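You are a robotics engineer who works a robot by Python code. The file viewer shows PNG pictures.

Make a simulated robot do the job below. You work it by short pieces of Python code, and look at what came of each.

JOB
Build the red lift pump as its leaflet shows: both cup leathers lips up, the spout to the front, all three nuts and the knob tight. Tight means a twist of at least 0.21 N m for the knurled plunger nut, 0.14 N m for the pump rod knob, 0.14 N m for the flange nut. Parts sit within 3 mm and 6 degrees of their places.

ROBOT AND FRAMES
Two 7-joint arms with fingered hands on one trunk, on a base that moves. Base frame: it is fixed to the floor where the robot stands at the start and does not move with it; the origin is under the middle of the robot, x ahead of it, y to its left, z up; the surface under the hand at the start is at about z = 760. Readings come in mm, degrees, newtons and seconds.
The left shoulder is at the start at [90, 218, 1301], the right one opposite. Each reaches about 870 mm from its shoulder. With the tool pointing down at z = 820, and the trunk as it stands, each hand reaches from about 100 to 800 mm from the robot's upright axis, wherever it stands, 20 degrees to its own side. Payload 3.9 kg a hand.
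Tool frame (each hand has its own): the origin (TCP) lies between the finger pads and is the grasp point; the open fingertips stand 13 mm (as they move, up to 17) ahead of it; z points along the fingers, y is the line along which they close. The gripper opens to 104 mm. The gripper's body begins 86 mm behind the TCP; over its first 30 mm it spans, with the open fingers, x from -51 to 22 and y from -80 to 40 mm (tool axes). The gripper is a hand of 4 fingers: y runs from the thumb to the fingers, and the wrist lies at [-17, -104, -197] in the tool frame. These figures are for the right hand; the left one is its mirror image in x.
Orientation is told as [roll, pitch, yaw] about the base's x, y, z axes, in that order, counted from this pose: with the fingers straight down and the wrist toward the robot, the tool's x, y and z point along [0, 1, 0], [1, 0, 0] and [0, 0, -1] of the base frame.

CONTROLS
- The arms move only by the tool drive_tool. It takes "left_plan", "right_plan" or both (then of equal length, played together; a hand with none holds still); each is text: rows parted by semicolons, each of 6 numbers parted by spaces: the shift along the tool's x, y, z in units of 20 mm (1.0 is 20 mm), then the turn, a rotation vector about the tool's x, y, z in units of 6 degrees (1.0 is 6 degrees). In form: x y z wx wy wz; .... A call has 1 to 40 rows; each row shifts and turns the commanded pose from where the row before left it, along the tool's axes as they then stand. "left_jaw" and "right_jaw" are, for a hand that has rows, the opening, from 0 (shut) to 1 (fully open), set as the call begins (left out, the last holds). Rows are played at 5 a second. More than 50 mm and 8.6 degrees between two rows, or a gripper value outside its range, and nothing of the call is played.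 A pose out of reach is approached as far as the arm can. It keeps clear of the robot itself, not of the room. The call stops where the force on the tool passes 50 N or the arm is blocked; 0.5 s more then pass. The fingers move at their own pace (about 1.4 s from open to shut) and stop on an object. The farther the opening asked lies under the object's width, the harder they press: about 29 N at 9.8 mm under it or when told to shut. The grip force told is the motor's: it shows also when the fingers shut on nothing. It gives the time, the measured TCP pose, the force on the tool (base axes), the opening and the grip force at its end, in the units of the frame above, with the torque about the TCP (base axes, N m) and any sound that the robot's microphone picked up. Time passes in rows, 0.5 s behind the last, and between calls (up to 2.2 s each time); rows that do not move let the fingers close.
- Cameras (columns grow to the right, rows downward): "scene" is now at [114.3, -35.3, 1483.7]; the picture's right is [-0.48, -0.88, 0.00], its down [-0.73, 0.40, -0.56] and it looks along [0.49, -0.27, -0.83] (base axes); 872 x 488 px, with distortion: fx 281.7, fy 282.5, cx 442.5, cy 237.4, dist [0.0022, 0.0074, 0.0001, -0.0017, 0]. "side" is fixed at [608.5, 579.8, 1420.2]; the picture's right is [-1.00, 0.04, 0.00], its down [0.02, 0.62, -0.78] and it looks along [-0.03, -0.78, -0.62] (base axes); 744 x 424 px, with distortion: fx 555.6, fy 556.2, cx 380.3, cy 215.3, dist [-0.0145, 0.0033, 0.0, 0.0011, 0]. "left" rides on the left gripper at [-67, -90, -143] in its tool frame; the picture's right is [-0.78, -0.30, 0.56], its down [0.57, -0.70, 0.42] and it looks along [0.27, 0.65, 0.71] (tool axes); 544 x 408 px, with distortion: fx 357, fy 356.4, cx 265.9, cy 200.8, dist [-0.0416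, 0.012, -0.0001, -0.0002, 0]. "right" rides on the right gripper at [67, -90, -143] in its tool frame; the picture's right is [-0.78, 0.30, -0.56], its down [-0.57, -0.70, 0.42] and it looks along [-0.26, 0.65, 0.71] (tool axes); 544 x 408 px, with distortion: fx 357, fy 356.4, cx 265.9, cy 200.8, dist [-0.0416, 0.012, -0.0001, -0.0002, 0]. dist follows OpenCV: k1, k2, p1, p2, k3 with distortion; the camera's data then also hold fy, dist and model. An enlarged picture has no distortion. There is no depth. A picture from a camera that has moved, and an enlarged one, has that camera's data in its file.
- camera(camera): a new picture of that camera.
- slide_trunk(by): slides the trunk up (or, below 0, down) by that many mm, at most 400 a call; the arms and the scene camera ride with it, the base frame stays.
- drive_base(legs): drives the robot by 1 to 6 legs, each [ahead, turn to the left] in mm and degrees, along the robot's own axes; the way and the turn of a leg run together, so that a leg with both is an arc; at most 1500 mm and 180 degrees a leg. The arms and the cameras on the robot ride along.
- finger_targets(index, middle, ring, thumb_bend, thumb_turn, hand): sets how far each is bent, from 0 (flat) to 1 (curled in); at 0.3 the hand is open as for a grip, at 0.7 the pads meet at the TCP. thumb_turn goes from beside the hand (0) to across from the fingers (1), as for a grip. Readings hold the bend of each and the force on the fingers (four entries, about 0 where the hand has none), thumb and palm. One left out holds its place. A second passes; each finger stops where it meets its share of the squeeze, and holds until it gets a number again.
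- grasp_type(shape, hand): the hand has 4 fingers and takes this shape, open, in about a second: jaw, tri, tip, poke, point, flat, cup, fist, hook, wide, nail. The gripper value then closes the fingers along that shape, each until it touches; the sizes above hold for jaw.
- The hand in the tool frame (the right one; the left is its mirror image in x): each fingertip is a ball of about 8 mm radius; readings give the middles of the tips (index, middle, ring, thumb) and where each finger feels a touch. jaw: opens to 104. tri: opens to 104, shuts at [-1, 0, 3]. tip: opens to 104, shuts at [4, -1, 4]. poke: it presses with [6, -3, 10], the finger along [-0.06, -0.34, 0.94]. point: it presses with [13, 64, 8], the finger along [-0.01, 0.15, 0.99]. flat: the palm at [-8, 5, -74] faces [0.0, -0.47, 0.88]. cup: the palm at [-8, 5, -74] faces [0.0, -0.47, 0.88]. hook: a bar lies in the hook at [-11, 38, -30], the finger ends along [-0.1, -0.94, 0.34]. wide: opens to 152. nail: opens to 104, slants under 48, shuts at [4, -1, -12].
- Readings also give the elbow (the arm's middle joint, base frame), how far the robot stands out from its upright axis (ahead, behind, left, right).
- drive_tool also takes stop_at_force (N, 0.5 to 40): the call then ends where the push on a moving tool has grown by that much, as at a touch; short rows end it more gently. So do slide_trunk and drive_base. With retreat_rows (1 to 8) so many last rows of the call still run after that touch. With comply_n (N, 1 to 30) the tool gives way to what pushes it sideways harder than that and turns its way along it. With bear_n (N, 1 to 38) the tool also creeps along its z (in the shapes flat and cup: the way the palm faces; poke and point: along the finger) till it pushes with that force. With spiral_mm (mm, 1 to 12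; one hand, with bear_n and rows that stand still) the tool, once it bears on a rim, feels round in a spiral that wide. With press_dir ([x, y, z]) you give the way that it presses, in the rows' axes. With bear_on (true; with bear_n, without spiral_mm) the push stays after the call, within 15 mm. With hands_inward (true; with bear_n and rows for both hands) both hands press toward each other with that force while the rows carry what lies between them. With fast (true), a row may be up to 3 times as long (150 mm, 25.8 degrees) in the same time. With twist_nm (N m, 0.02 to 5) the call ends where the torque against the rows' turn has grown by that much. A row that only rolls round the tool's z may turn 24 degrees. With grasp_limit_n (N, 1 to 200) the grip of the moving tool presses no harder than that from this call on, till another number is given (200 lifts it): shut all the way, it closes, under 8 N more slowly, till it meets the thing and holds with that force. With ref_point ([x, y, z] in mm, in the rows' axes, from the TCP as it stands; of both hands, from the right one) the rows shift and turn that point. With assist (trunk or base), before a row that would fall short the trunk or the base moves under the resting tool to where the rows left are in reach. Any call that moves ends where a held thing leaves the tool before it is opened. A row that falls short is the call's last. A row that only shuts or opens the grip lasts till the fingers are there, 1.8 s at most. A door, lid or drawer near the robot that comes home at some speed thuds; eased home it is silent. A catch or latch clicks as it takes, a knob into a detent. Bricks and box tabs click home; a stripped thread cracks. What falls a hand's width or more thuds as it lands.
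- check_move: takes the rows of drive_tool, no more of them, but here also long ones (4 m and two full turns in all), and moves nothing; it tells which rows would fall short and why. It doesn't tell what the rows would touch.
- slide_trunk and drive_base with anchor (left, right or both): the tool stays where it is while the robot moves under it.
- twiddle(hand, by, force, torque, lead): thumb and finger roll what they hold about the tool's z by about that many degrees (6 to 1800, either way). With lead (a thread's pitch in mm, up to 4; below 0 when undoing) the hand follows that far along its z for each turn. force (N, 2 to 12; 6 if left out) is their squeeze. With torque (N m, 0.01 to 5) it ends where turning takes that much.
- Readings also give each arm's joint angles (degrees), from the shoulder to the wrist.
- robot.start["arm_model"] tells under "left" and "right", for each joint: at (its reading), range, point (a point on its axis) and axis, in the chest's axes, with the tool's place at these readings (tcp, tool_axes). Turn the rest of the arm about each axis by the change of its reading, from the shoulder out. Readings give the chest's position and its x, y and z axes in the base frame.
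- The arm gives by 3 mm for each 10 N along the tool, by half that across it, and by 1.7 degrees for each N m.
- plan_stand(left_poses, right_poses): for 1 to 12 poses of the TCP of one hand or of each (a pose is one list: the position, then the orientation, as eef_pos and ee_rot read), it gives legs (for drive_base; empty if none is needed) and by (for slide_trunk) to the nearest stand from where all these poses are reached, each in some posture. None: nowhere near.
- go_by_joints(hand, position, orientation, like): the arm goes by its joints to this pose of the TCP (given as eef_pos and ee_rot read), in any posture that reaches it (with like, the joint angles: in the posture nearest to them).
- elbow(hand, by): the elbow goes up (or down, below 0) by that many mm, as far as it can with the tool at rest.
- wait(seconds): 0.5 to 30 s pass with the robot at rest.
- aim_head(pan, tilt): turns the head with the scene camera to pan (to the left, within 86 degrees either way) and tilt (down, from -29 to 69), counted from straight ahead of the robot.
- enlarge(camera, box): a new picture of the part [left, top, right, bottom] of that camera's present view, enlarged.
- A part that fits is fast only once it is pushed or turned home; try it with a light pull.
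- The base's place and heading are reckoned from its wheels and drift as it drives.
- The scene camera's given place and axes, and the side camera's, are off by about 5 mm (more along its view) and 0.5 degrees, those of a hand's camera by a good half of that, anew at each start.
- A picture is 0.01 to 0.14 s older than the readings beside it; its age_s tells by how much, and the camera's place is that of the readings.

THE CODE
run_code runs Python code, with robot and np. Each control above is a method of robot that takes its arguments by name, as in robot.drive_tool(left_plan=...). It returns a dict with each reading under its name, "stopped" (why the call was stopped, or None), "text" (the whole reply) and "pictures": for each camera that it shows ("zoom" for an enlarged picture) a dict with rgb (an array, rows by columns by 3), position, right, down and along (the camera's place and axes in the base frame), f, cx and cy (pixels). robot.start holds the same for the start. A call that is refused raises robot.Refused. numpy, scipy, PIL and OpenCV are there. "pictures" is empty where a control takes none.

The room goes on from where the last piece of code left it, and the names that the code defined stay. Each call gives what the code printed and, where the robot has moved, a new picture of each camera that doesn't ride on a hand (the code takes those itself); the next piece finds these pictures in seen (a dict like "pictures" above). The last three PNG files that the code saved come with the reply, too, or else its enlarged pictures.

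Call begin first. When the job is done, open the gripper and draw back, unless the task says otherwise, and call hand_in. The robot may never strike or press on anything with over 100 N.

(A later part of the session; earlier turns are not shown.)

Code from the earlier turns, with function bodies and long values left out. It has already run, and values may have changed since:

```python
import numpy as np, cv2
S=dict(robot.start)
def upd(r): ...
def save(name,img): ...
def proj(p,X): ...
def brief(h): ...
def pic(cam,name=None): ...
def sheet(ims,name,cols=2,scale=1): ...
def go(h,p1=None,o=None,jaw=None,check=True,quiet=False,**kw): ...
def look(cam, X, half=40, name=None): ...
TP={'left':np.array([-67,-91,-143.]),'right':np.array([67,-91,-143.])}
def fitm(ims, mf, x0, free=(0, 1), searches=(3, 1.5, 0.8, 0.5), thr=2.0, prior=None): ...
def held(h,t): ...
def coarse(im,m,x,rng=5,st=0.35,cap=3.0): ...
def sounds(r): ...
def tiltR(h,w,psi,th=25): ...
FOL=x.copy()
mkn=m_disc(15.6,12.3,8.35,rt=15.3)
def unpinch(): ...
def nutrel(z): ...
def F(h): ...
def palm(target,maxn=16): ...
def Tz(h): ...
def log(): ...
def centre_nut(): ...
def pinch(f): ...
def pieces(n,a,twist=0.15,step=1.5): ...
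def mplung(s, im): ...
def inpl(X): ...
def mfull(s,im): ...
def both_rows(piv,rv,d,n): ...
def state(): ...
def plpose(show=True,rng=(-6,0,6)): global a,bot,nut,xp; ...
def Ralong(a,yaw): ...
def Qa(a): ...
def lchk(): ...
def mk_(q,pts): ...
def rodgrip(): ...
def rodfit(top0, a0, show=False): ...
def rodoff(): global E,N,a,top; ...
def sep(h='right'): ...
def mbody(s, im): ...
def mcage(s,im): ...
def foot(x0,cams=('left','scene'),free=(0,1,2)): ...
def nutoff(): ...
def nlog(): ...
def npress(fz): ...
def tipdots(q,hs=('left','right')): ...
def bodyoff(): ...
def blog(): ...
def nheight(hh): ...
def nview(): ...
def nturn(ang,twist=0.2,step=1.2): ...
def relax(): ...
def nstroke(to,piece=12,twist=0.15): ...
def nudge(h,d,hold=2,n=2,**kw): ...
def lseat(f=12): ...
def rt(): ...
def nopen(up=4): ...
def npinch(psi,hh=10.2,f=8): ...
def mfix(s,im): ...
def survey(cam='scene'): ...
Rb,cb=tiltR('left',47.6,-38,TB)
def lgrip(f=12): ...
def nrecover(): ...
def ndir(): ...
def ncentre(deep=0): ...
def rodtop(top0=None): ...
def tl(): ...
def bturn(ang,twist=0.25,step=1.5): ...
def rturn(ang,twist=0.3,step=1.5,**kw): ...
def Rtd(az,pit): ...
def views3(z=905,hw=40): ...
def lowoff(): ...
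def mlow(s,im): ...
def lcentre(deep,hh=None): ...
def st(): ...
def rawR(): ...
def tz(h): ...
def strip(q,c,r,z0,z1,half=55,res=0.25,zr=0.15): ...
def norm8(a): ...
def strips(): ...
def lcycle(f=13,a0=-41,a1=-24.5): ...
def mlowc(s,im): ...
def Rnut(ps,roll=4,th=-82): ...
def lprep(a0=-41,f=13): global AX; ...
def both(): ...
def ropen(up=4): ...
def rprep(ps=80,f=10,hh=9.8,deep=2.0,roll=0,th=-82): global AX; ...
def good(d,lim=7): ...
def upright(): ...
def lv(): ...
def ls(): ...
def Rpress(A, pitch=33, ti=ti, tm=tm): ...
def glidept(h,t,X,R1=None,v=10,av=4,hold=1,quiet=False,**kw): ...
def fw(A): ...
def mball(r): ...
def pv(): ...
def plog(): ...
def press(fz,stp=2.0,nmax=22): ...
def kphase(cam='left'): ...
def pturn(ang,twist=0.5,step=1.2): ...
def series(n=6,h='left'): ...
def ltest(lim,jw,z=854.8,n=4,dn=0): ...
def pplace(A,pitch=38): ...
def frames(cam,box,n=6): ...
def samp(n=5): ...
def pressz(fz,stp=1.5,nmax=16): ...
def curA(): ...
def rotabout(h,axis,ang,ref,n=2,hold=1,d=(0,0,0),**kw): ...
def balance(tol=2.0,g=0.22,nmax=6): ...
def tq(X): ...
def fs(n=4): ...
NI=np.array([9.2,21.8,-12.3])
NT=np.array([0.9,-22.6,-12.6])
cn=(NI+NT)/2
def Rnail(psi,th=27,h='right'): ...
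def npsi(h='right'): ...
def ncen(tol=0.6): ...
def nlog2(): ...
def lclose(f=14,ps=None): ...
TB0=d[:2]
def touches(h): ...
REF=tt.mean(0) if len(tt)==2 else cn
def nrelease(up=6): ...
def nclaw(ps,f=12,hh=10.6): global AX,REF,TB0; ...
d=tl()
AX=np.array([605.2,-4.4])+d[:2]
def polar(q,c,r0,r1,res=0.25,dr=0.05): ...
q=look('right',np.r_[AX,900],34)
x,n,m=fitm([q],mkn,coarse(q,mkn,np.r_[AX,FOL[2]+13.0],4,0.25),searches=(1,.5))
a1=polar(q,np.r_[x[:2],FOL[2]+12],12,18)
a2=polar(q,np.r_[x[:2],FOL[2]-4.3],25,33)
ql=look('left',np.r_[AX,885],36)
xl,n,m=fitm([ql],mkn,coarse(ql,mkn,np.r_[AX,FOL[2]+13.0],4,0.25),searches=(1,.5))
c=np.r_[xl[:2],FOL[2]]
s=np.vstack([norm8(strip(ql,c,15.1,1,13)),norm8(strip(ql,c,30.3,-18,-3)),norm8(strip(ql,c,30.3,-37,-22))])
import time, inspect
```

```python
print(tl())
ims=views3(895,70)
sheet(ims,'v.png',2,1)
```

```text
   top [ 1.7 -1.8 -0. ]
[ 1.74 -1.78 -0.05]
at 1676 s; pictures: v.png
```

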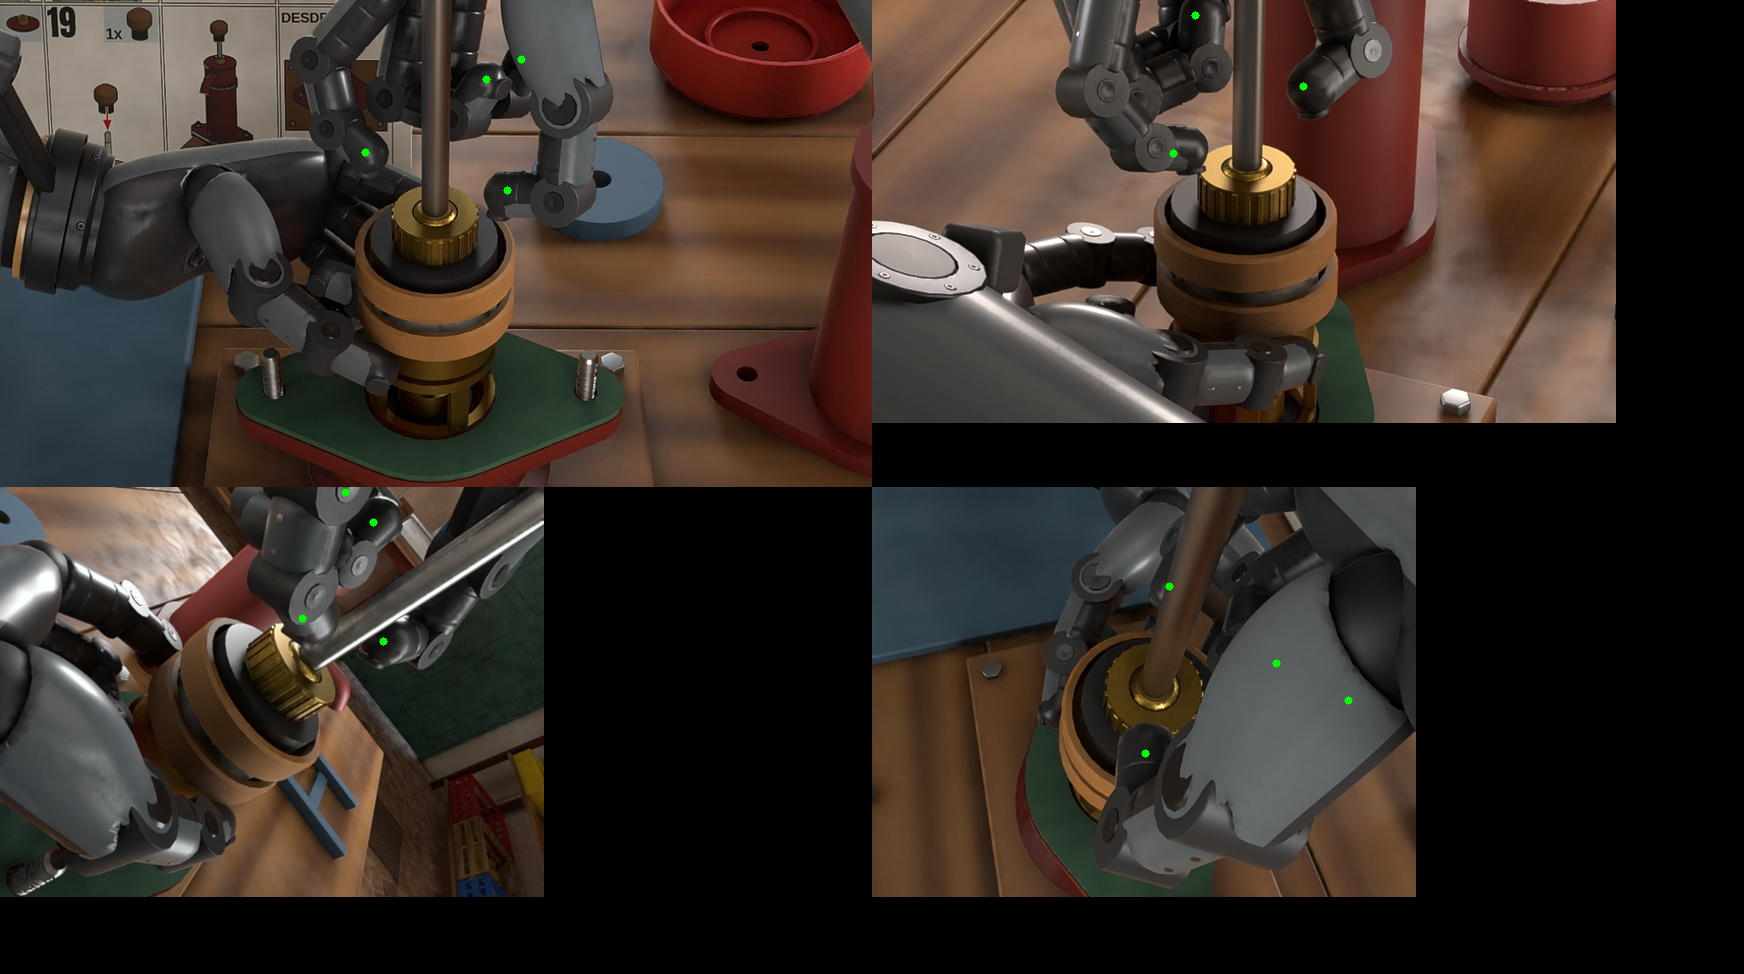

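```python
def nphase(cam='side',keep=None):
    q=look(cam,np.r_[AX,905],22);mkn.at=np.r_[AX,909]
    x,n,m=fitm([q],mkn,coarse(q,mkn,np.r_[AX,FOL[2]+13.0],4,0.25),searches=(1,.5))
    strip.an=90;s=strip(q,np.r_[x[:2],x[2]-13.0],15.1,2,10,half=37.5)
    g=s.astype(float).mean(2).mean(0);a=np.arange(len(g))*0.25
    g=g-cv2.GaussianBlur(g[None],(0,0),30)[0];z=(g*np.hanning(len(g))*np.exp(-2j*np.pi*a/15)).sum()
    ph=(-np.degrees(np.angle(z))/24)%15
    if keep is not None: keep.append(norm8(s));keep.append(np.zeros((4,s.shape[1],3),np.uint8))
    nphase.q=q
    print('     nut phase %.1f amp %.0f'%(ph,abs(z)),x[:3].round(1));return ph
K=[]
nphase(keep=K)
lclose(14)
nphase(keep=K)
print(nclaw(82,12))
nphase(keep=K)
save('s.png',cv2.resize(np.vstack(K),None,fx=2,fy=2))
sheet(views3(895,50),'v.png',2,0.7)
```

```text
nut phase 13.6 amp 141 [605.7  -5.  912.4]
   top [ 1.7 -1.8 -0. ]
   left [12.6, 12.6, 12.6] 40.0
   top [ 0.8 -0.8 -0.1]
     nut phase 12.0 amp 123 [604.8  -3.8 912.4]
   top [ 0.8 -0.8 -0.1]
  centred [-0.4  0.3] 41 [608.6  -5.3 912.5]
  centred [-0.2 -0.5] 50 [607.9  -5.6 912.5]
   F [ 0.1 -0.7  0.4]
  psi 82 h 11.5 F [0.2 0.9 0.3] Tz -0.02 ff 7.0 0.0 4.9 gf 9.7 w 24.4 x 9.2 -0.1 touch(e,n,h) [[15.0, -0.2, 3.1], [-14.8, -1.1, 3.6]] | L Tz -0.00 [-0.7 -0.7 -0.1] 14.0 13.5 41.2 
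True
     nut phase 1.8 amp 411 [605.5  -4.6 912.4]
at 1689 s; pictures: scene, side, s.png, v.png
```

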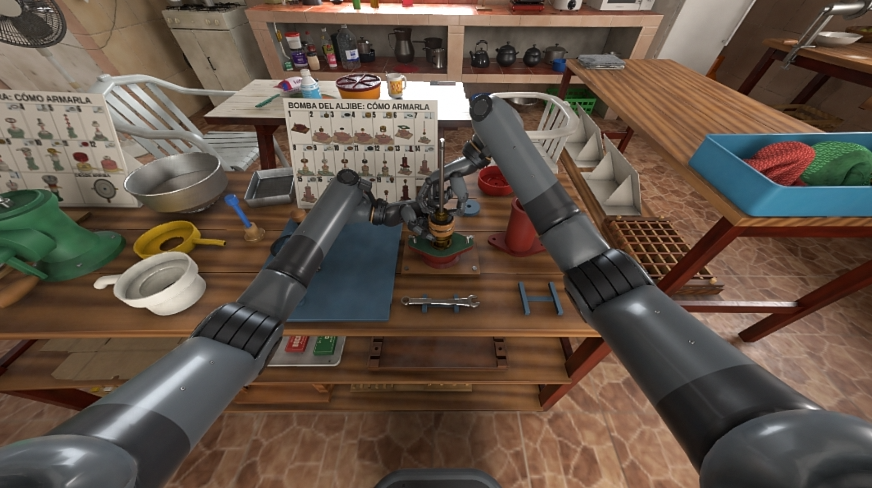

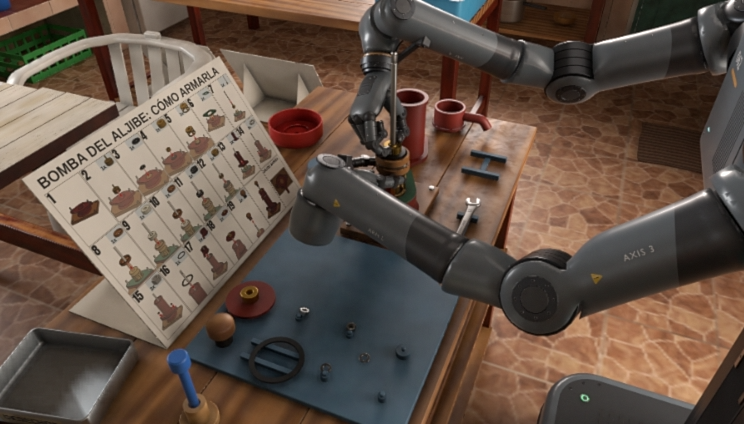

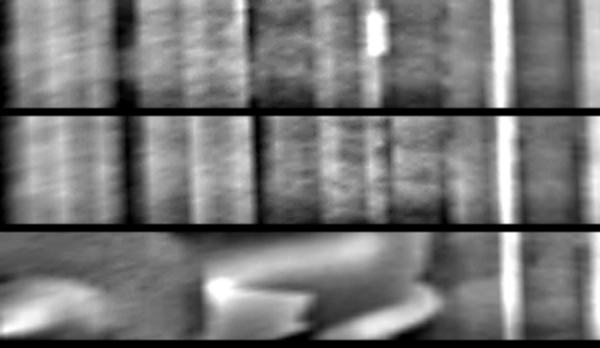

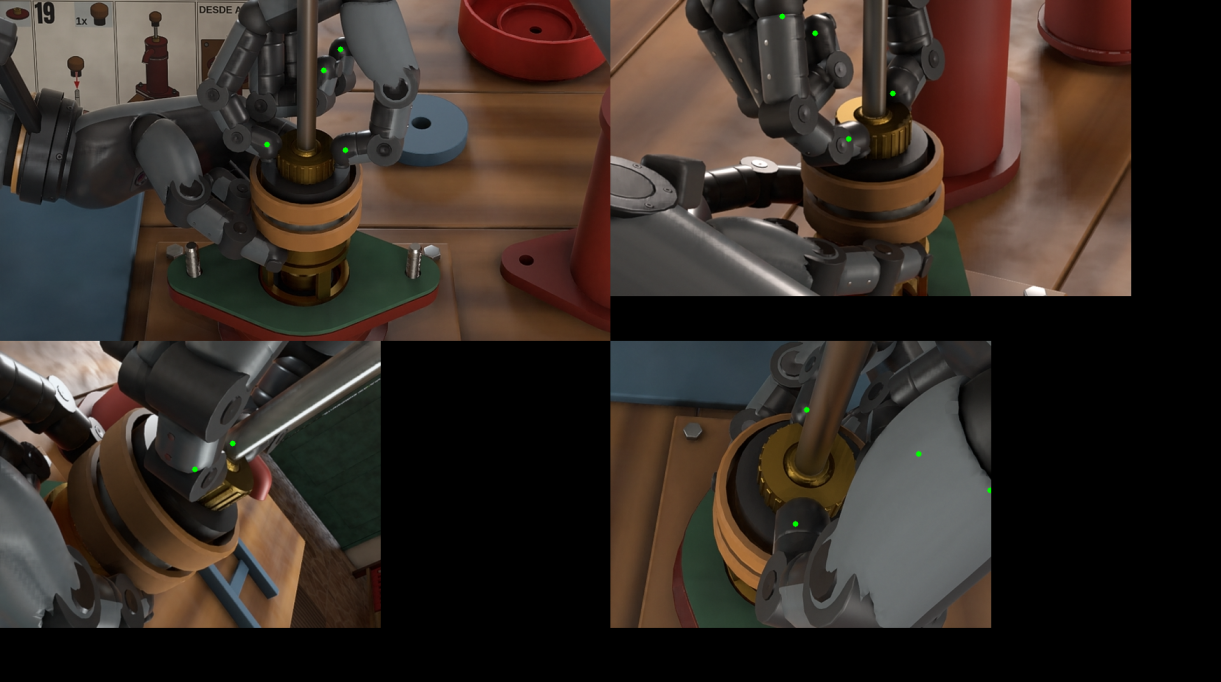

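```python
def rec():
    out=[]
    for cam,an in(('scene',180),('side',125)):
        q=look(cam,np.r_[AX,897],36)
        if cam not in rec.c:
            mkn.at=np.r_[AX,909];x,n,m=fitm([q],mkn,coarse(q,mkn,np.r_[AX,FOL[2]+13.0],4,0.25),searches=(1,.5));rec.c[cam]=np.r_[x[:2],x[2]-13]
        c=rec.c[cam];strip.an=an
        out.append(norm8(strip(q,c,15.1,2,11,half=40,zr=0.3)))
        out.append(norm8(strip(q,c,30.4,-14,-5,half=40,zr=0.3)))
    w=np.hstack([np.pad(o,((0,3),(0,6),(0,0))) for o in out]);rec.K.append(w)
rec.c={};rec.K=[]
rec()
for k in range(6):
    r=rotabout('right',[0,0,1],-4,REF,n=2,hold=1,twist_nm=0.4);sounds(r);nlog2();rec()
save('s.png',cv2.resize(np.vstack(rec.K),None,fx=1.4,fy=2.5))
tl()
```

```text
psi 78 h 12.1 F [-0.6  2.   3.7] Tz 0.07 ff 12.2 0.0 9.9 gf 12.3 w 23.1 x 9.4 -0.6 touch(e,n,h) [[14.6, -0.6, 3.9], [-14.8, -3.6, 4.2]] | L Tz -0.07 [ 0.9 -2.5 -0.5] 14.7 12.9 41.6 
  psi 74 h 17.9 F [-5.9 -2.5 11.4] Tz -0.11 ff 12.9 0.0 0.0 gf 12.0 w 21.0 x 7.6 0.7 touch(e,n,h) [[6.1, -3.2, 14.8]] | L Tz 0.09 [4.9 2.1 0.4] 11.2 6.9 39.8 
  psi 73 h 19.5 F [-2.9 -0.9  4.9] Tz -0.06 ff 11.2 0.0 8.9 gf 11.6 w 13.1 x 7.2 1.1 touch(e,n,h) [[6.7, -3.2, 17.4], [-12.7, -6.4, 10.2]] | L Tz 0.04 [ 2.2  0.8 -0.3] 12.2 10.6 36.0 stopped in row 2 (right hand): the held thing left the tool; the comma
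  psi 71 h 21.5 F [-3.5 -1.8  4.6] Tz 0.03 ff 7.1 0.0 7.3 gf 12.0 w 2.3 x 7.7 0.8 touch(e,n,h) [[7.0, -3.2, 21.2], [-6.2, -6.5, 14.5]] | L Tz -0.02 [3.9 0.8 0.2] 14.8 12.4 34.1 stopped in row 3 (right hand): the held thing left the tool; the comma
  psi 70 h 22.5 F [-4.2 -0.8  2.9] Tz 0.03 ff 2.8 0.0 0.0 gf 12.1 w 0.0 x 7.1 -4.5 touch(e,n,h) [[14.9, -5.8, 26.3]] | L Tz -0.05 [ 3.3 -0.2  0.2] 12.8 14.0 34.7 stopped in row 3 (right hand): the held thing left the tool; the comma
  psi 66 h 22.5 F [-4.8 -1.5  4.7] Tz 0.02 ff 11.1 0.0 13.6 gf 11.8 w 0.0 x 6.6 -3.5 touch(e,n,h) [[16.0, -8.2, 29.2], [-4.8, -9.0, 13.7]] | L Tz -0.07 [3.9 1.1 0.2] 15.0 13.0 34.8 
   top [-21.1  10.6  10.9]
at 1695 s; pictures: scene, side, s.png
```

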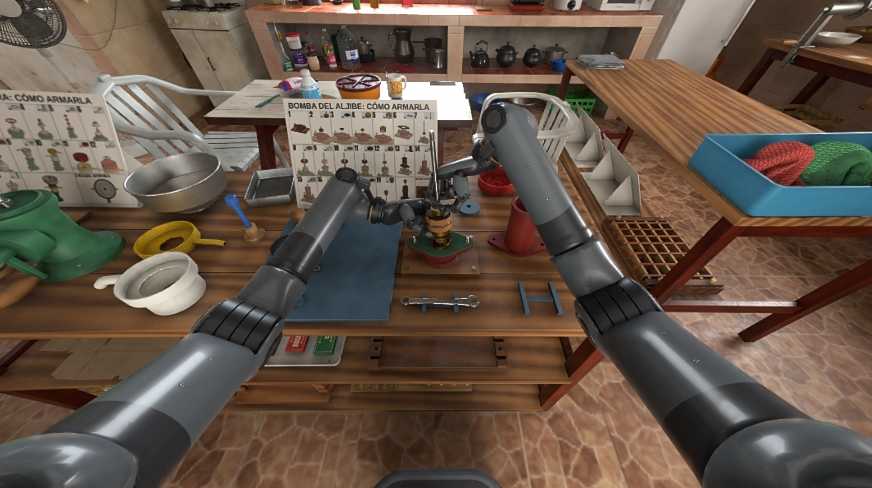

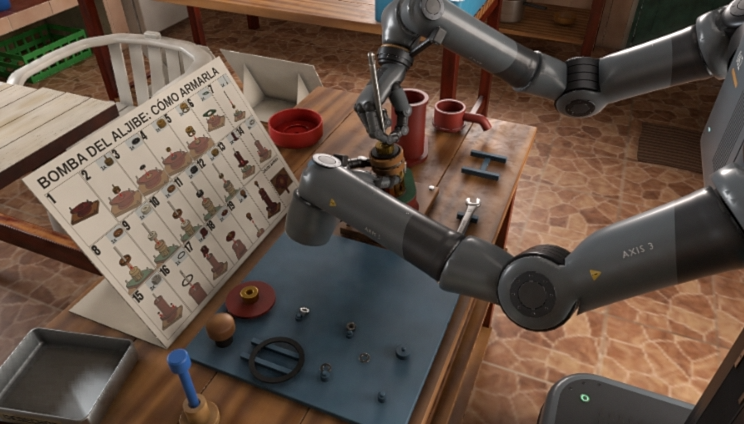

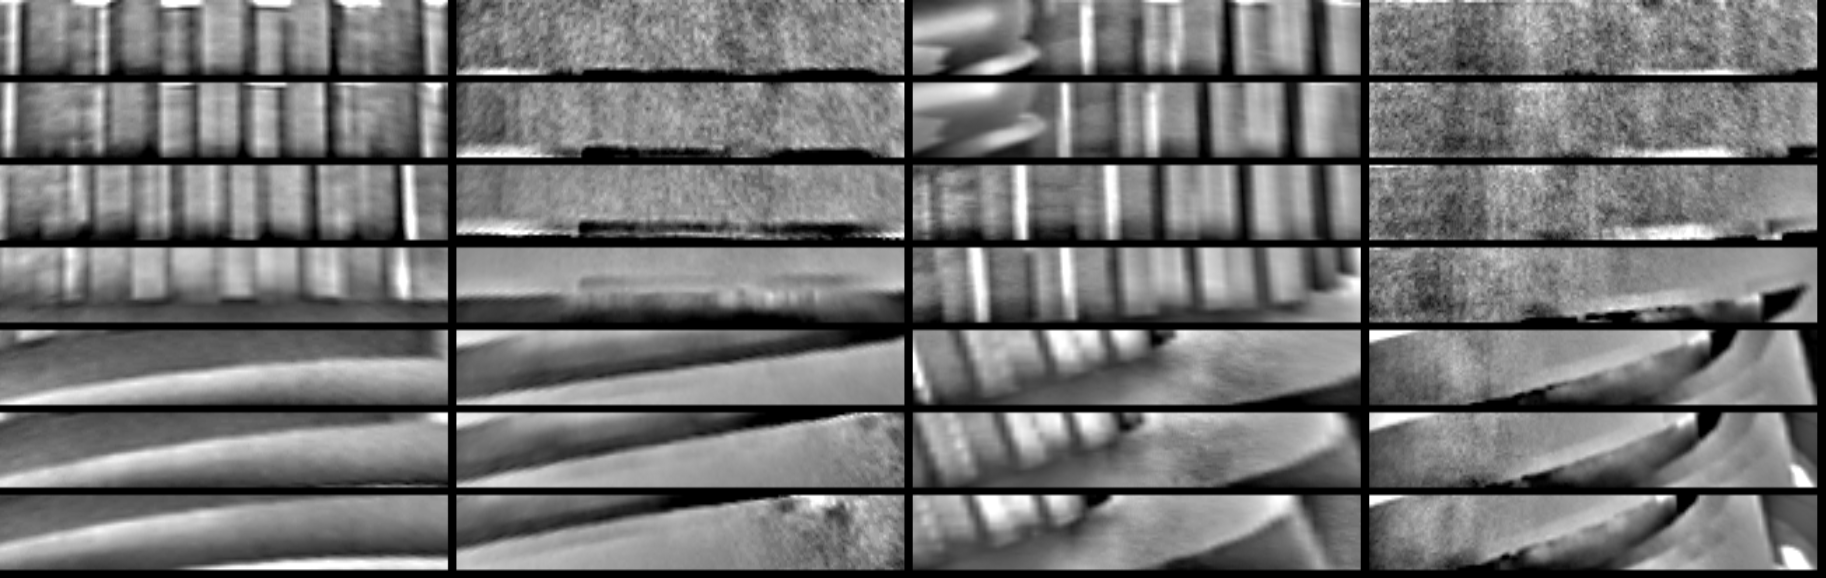

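```python
sheet(views3(900,75),'v.png',2,1)
blog();nlog2()
```

```text
  L F [3.9 1.1 0.2] T [ 0.1   0.13 -0.06] sep 52.4 z [np.float64(857.5), np.float64(855.2)] c [612.3  -3. ] ff [15.0, 0.0, 0.1, 0.1, 13.0, 0.0] gf 14.0 ['left_touch: [[-8.3, 24.1, 4.3], -, -, [0.7, -22.1, 3.0]]']
  psi 66 h 22.5 F [-4.8 -1.5  4.7] Tz 0.02 ff 11.1 0.0 13.6 gf 11.8 w 0.0 x 6.6 -3.5 touch(e,n,h) [[16.0, -8.2, 29.2], [-4.8, -9.0, 13.7]] | L Tz -0.07 [3.9 1.1 0.2] 15.0 13.0 34.8
at 1697 s; pictures: v.png
```

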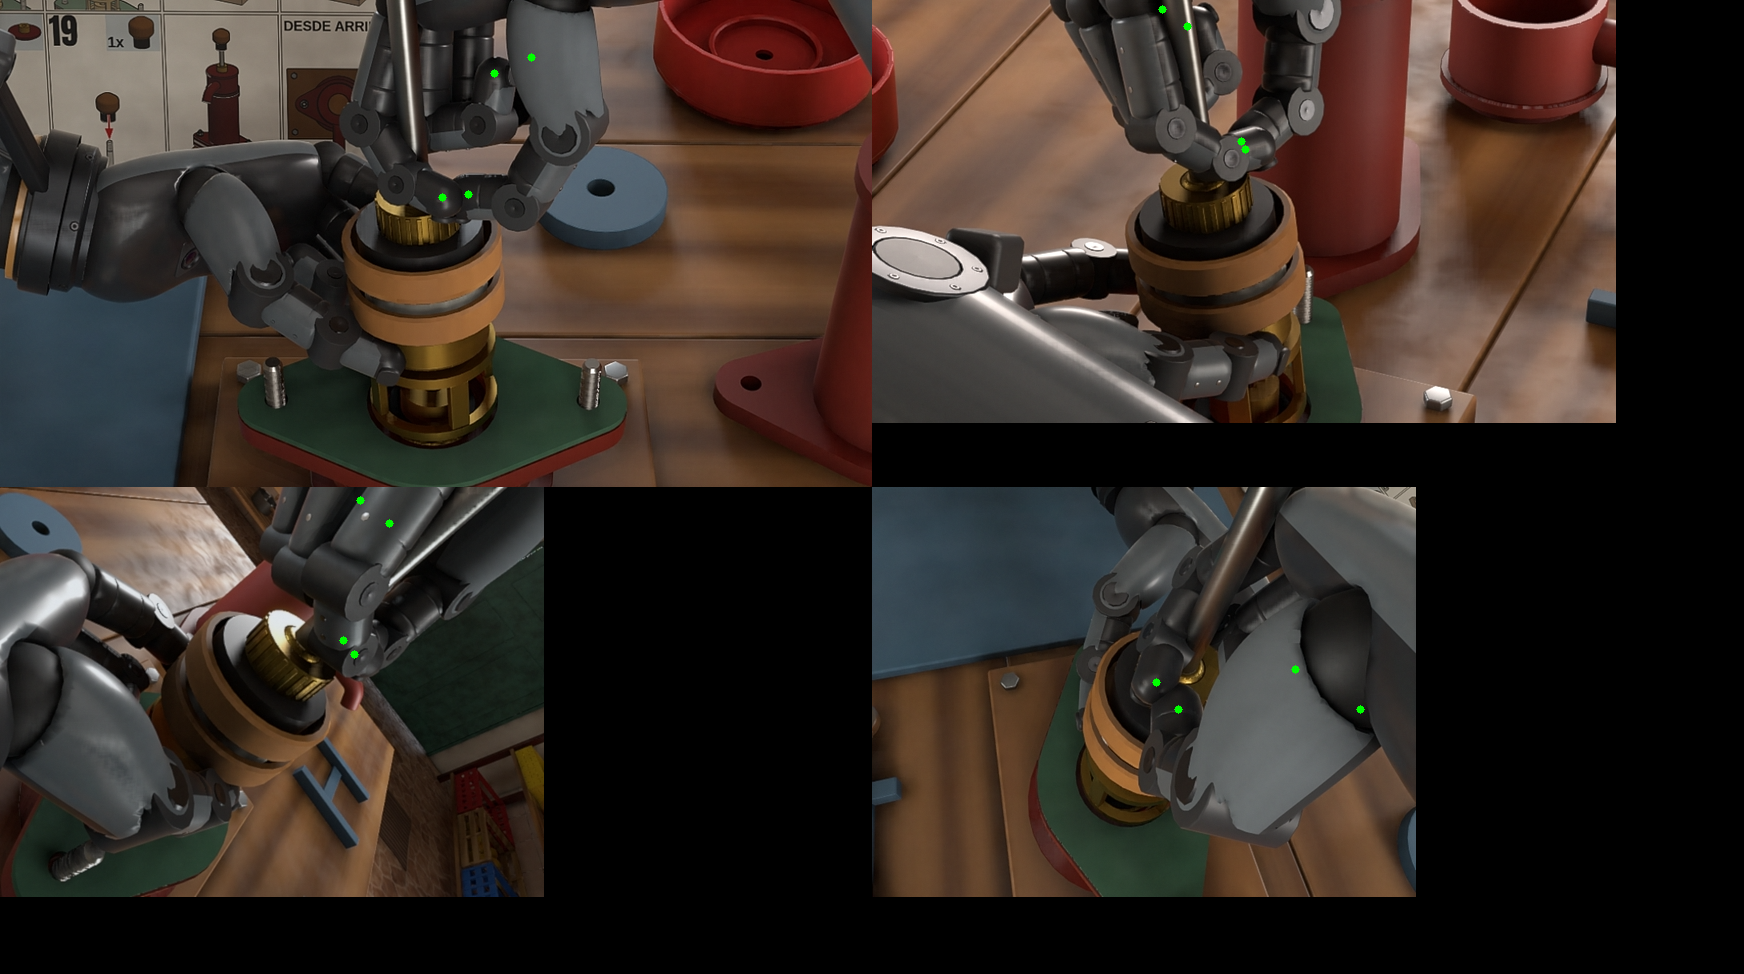

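```python
go('right',jaw=0.42,check=False,quiet=True,hold=3);nlog2()
nudge('right',[0,0,max(0,FOL[2]+27-held('right',cn)[2])],n=3,hold=1);nlog2()
blog();tl()
sheet(views3(900,75),'v.png',2,0.8)
```

```text
psi 66 h 22.5 F [-1.8  0.   0.9] Tz -0.00 ff 0.0 0.0 0.1 gf 0.0 w 43.5 x 10.4 0.2 touch(e,n,h) [] | L Tz -0.03 [ 0.5 -0.6 -0.1] 13.6 14.3 33.5 
  psi 66 h 27.0 F [0.3 0.7 0.6] Tz -0.02 ff 0.0 0.0 0.0 gf 0.2 w 43.5 x 10.4 0.2 touch(e,n,h) [] | L Tz 0.01 [-0.8  0.3  0.2] 6.8 6.8 33.2 
  L F [-0.8  0.3  0.2] T [ 0.04 -0.    0.01] sep 52.7 z [np.float64(854.6), np.float64(852.9)] c [609.7  -3.9] ff [6.8, 0.1, 0.0, 0.0, 6.8, 0.1] gf 5.8 ['left_touch: [[-8.3, 22.0, 4.3], -, -, [2.0, -24.3, 2.7]]']
   top [ 3.2  0.4 -0. ]
at 1703 s; pictures: scene, side, v.png
```

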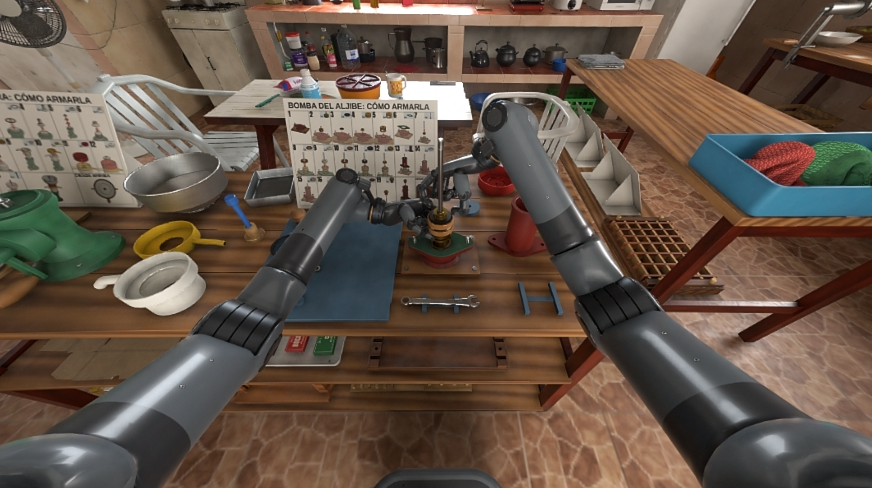

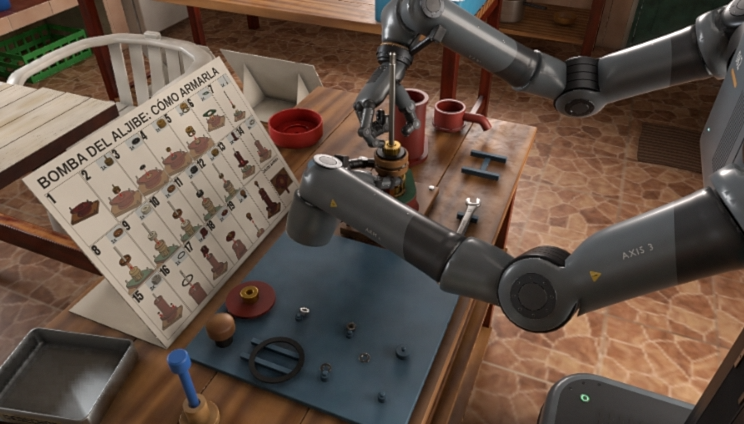

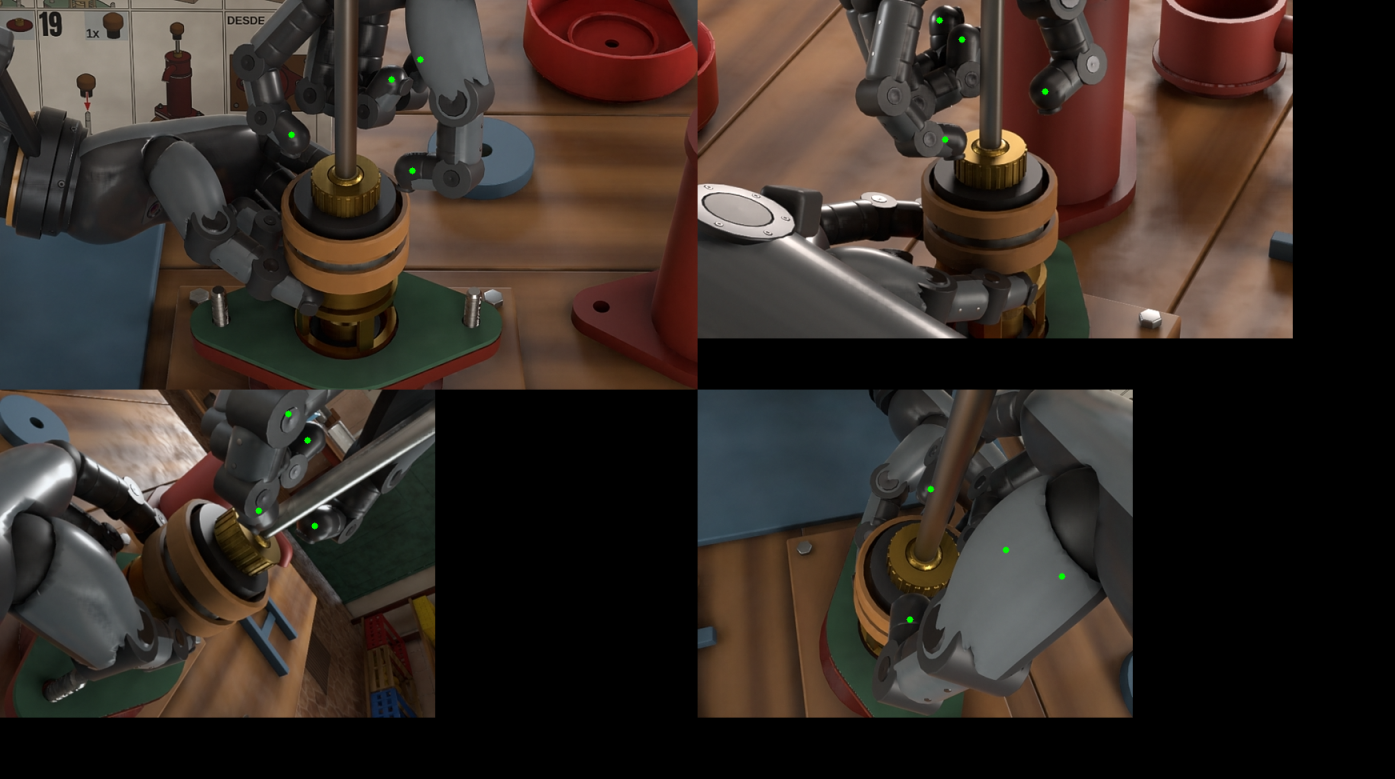

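```python
def lstat(n=3):
    for k in range(n):
        upd(robot.wait(seconds=0.5));ft=np.array(S['left_fingertips'])[[0,3]]
        print('   L ff',S['left_finger forces'][0],S['left_finger forces'][4],'gf',S['left_finger_force'],'w',S['left_gripper_width'],'sep %.1f'%np.linalg.norm(ft[0]-ft[1]),'tipz',ft[:,2],'F',F('left').round(1),'Tz',tz('left'))
go('left',jaw=0.5,check=False,quiet=True,hold=2)
d=tl()
for k in range(2):
    m_=np.r_[np.array([605.4,-5.6])+d[:2],854.8]-held('left',cb)
    if np.linalg.norm(m_)<1.0: break
    nudge('left',m_*0.8,n=2,hold=1)
go('left',jaw=0.37,check=False,grasp_limit_n=200,hold=1,quiet=True);lstat(3)
go('left',jaw=0.33,check=False,hold=1,quiet=True);lstat(4)
tl()
sheet(views3(880,60),'v.png',2,0.7)
```

```text
top [ 3.2  0.4 -0.1]
   L ff 1.7 1.6 gf 1.2 w 39.3 sep 57.7 tipz [5.1 3. ] F [-0.1  0.3  0.2] Tz -0.02
   L ff 1.6 1.8 gf 1.4 w 39.2 sep 57.7 tipz [5.1 3. ] F [ 0.6 -0.   0.3] Tz -0.01
   L ff 1.6 1.7 gf 2.1 w 39.2 sep 57.7 tipz [5.1 3. ] F [0.4 0.8 0.1] Tz -0.0
   L ff 4.4 4.5 gf 6.8 w 39.8 sep 57.0 tipz [4.1 3.7] F [-0.  -0.1  0.3] Tz 0.0
   L ff 6.4 6.5 gf 6.8 w 37.7 sep 55.5 tipz [3.9 3.7] F [-0.1  0.4  0.5] Tz 0.03
   L ff 5.2 5.2 gf 6.8 w 39.6 sep 55.5 tipz [3.9 3.7] F [-0.3  0.7  0.8] Tz -0.01
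   L ff 6.0 6.2 gf 5.1 w 37.2 sep 56.0 tipz [5.2 3.7] F [-0.2  0.5  0.4] Tz 0.03
   top [ 3.2  0.5 -0. ]
at 1712 s; pictures: scene, side, v.png
```

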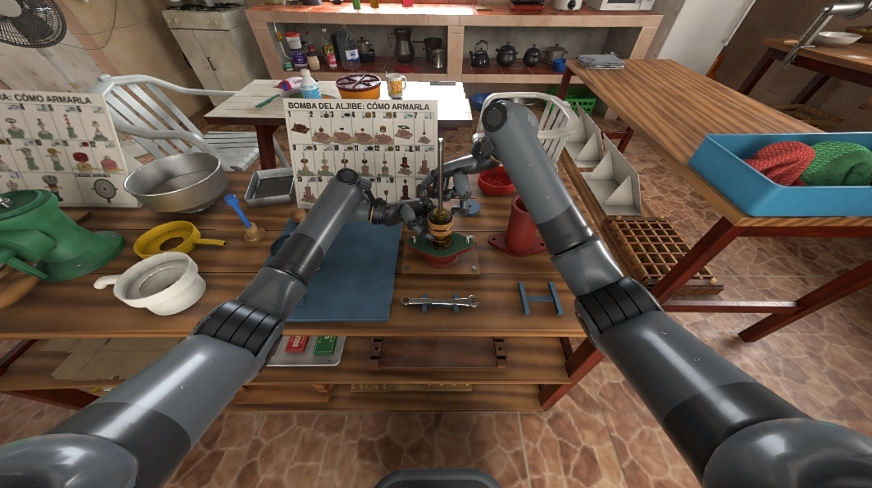

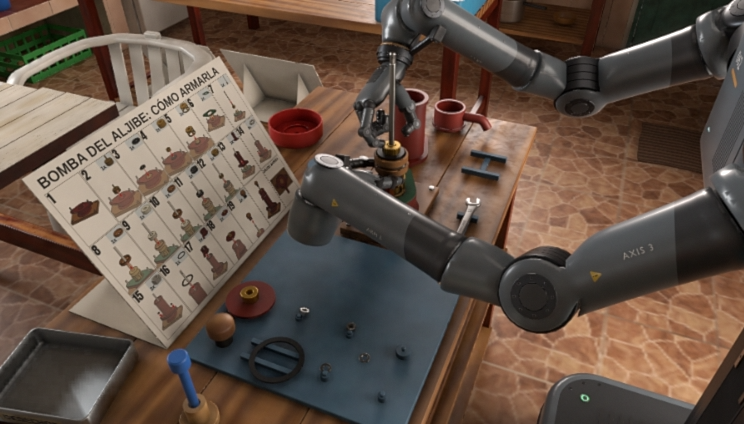

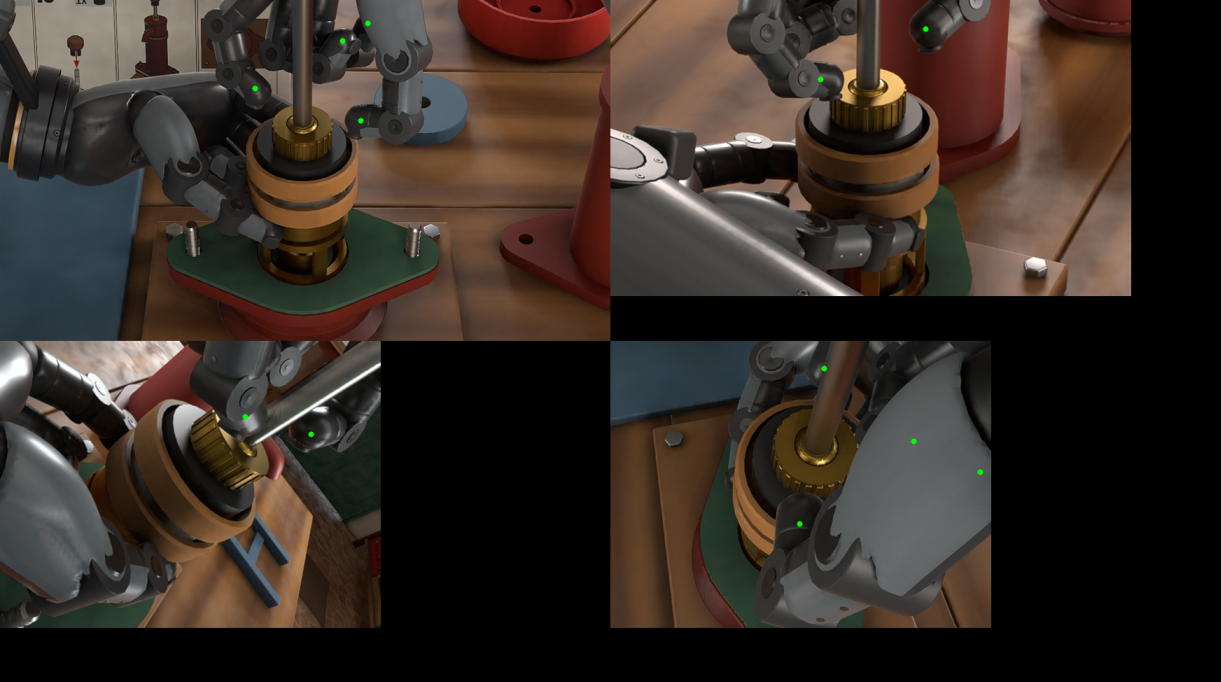

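```python
go('left',jaw=0.2,check=False,hold=1,quiet=True);lstat(5)
tl();blog()
sheet(views3(880,60),'v.png',2,0.7)
```

```text
L ff 27.5 28.5 gf 29.3 w 33.9 sep 53.6 tipz [4.  2.9] F [-0.9  0.5  1.1] Tz 0.05
   L ff 27.6 28.7 gf 29.0 w 33.2 sep 54.0 tipz [4.7 2.9] F [-1.2  0.2  2.3] Tz 0.03
   L ff 27.7 28.8 gf 28.8 w 33.2 sep 54.0 tipz [4.7 2.9] F [-1.6  0.6  2.3] Tz 0.04
   L ff 27.6 28.7 gf 28.5 w 33.2 sep 54.0 tipz [4.7 2.9] F [-1.6  0.1  2.5] Tz 0.02
   L ff 28.0 28.5 gf 29.2 w 30.8 sep 51.0 tipz [3.8 1.8] F [-1.1  0.2  1.6] Tz -0.05
   top [ 3.2  0.4 -0. ]
  L F [-1.4  0.2  2.5] T [ 0.09  0.17 -0.05] sep 51.0 z [np.float64(856.2), np.float64(854.9)] c [608.9  -2.9] ff [28.0, 0.0, 0.0, 0.1, 28.5, 0.1] gf 29.2 ['left_touch: [[-8.7, 21.6, 3.9], -, -, [1.7, -24.5, 3.1]]']
at 1716 s; pictures: scene, side, v.png
```

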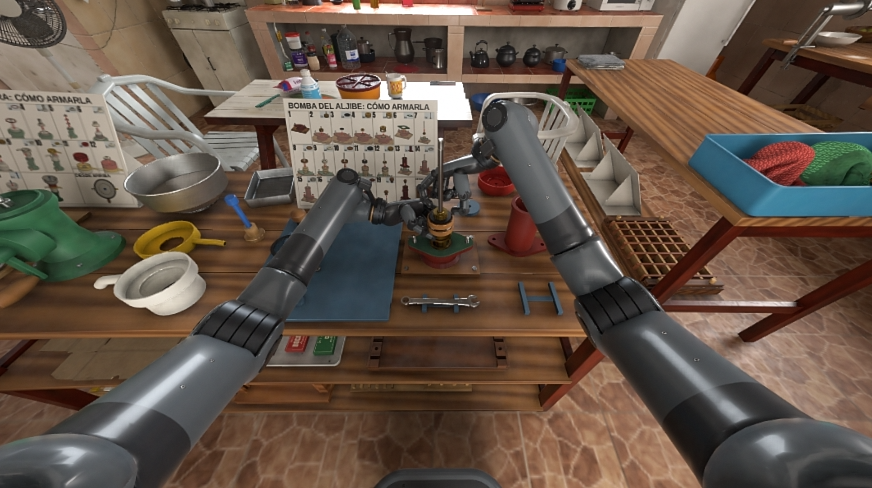

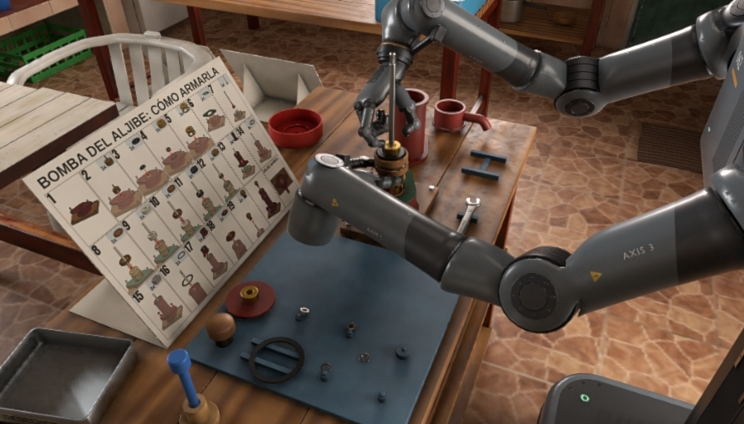

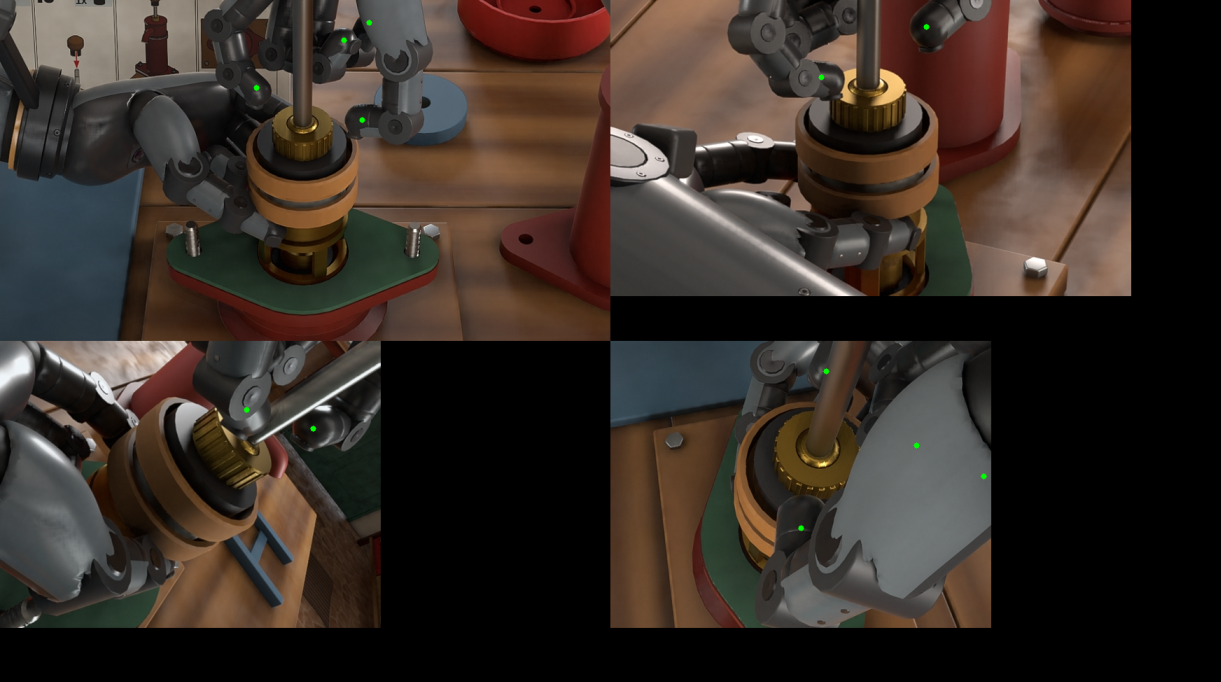

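```python
lstat(3);tl()
print(NI,NT,cn,TP if not isinstance(TP,dict) else {k:np.round(v,1).tolist() if not isinstance(v,dict) else v for k,v in TP.items()})
print(S['right_fingertips'],S['left_fingertips'])
save('r.png',look('side',np.r_[AX,880],60)['rgb'])
```

```text
L ff 28.0 28.4 gf 29.4 w 30.7 sep 51.0 tipz [3.8 1.8] F [-0.8  0.2  1.9] Tz 0.02
   L ff 28.1 28.4 gf 29.3 w 30.7 sep 51.0 tipz [3.8 1.8] F [-0.9 -0.3  2.2] Tz 0.01
   L ff 28.2 28.4 gf 29.0 w 30.7 sep 51.0 tipz [3.8 1.8] F [-0.2 -0.2  2.4] Tz -0.03
   top [ 3.2  0.4 -0. ]
[  9.2  21.8 -12.3] [  0.9 -22.6 -12.6] [  5.05  -0.4  -12.45] {'left': [-67.0, -91.0, -143.0], 'right': [67.0, -91.0, -143.0]}
[[10.4, 29.1, -11.8], [-10.9, -4.3, -46.0], [-30.1, -6.4, -54.8], [0.2, -30.5, -12.6]] [[-8.7, 22.8, 3.8], [10.3, -2.2, -57.2], [29.8, -4.6, -63.8], [1.4, -27.2, 1.8]]
at 1717 s; pictures: scene, side, r.png
```

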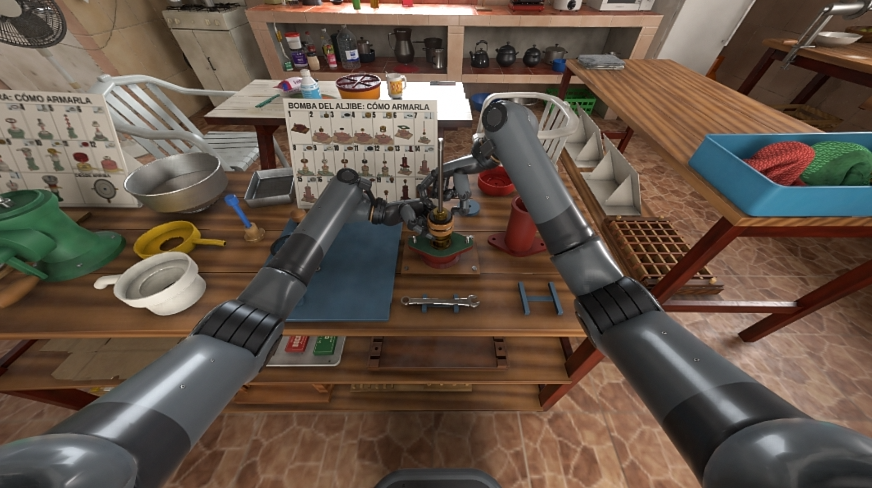

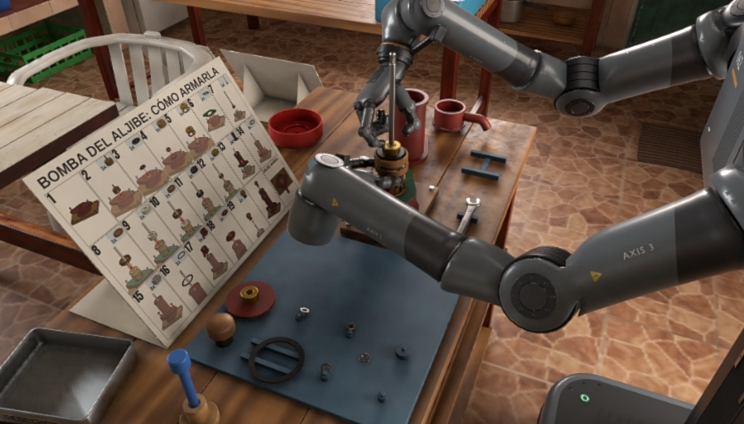

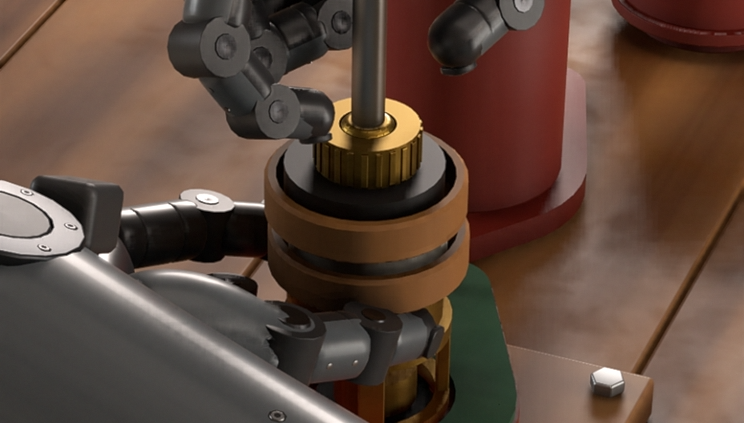

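```python
cn_nail=cn.copy()
nudge('right',[0,0,25],n=4,hold=1)
upd(robot.grasp_type(shape='tip',hand='right'))
go('right',jaw=0.36,check=False,quiet=True,hold=2,grasp_limit_n=200)
print(S['right_fingertips'],S['right_gripper_width'])
Rt,ct=tiltR('right',30,80,27);cn=ct.copy();print(ct)
d=tl();AX=np.array([605.2,-4.4])+d[:2]
glidept('right',cn,np.r_[AX+[1,0],FOL[2]+22],Rt,v=5,av=3,stop_at_force=4)
ncen()
print(F('right'),S['right_finger forces'])
sheet(views3(905,50),'v.png',2,0.9)
```

```text
[[9.3, 25.3, 5.1], [-10.9, -4.3, -46.0], [-30.1, -6.4, -54.8], [-1.0, -28.7, 3.3]] 36.4
[ 4.42 -0.6   3.6 ]
   top [ 3.2  0.4 -0.1]
  at [607.1  -2.2 921.5] F [0.1 0.4 0.3] [60.4, 14.0, -16.5, 65.0, 72.4, -99.7, -16.9] 
  centred [0.2 0.4] 52 [610.   -4.3 912.5]
[-0.54 -0.02  0.6 ] [0.1, 0.1, 0.1, 0.1, 0.0, 0.0]
at 1725 s; pictures: scene, side, v.png
```

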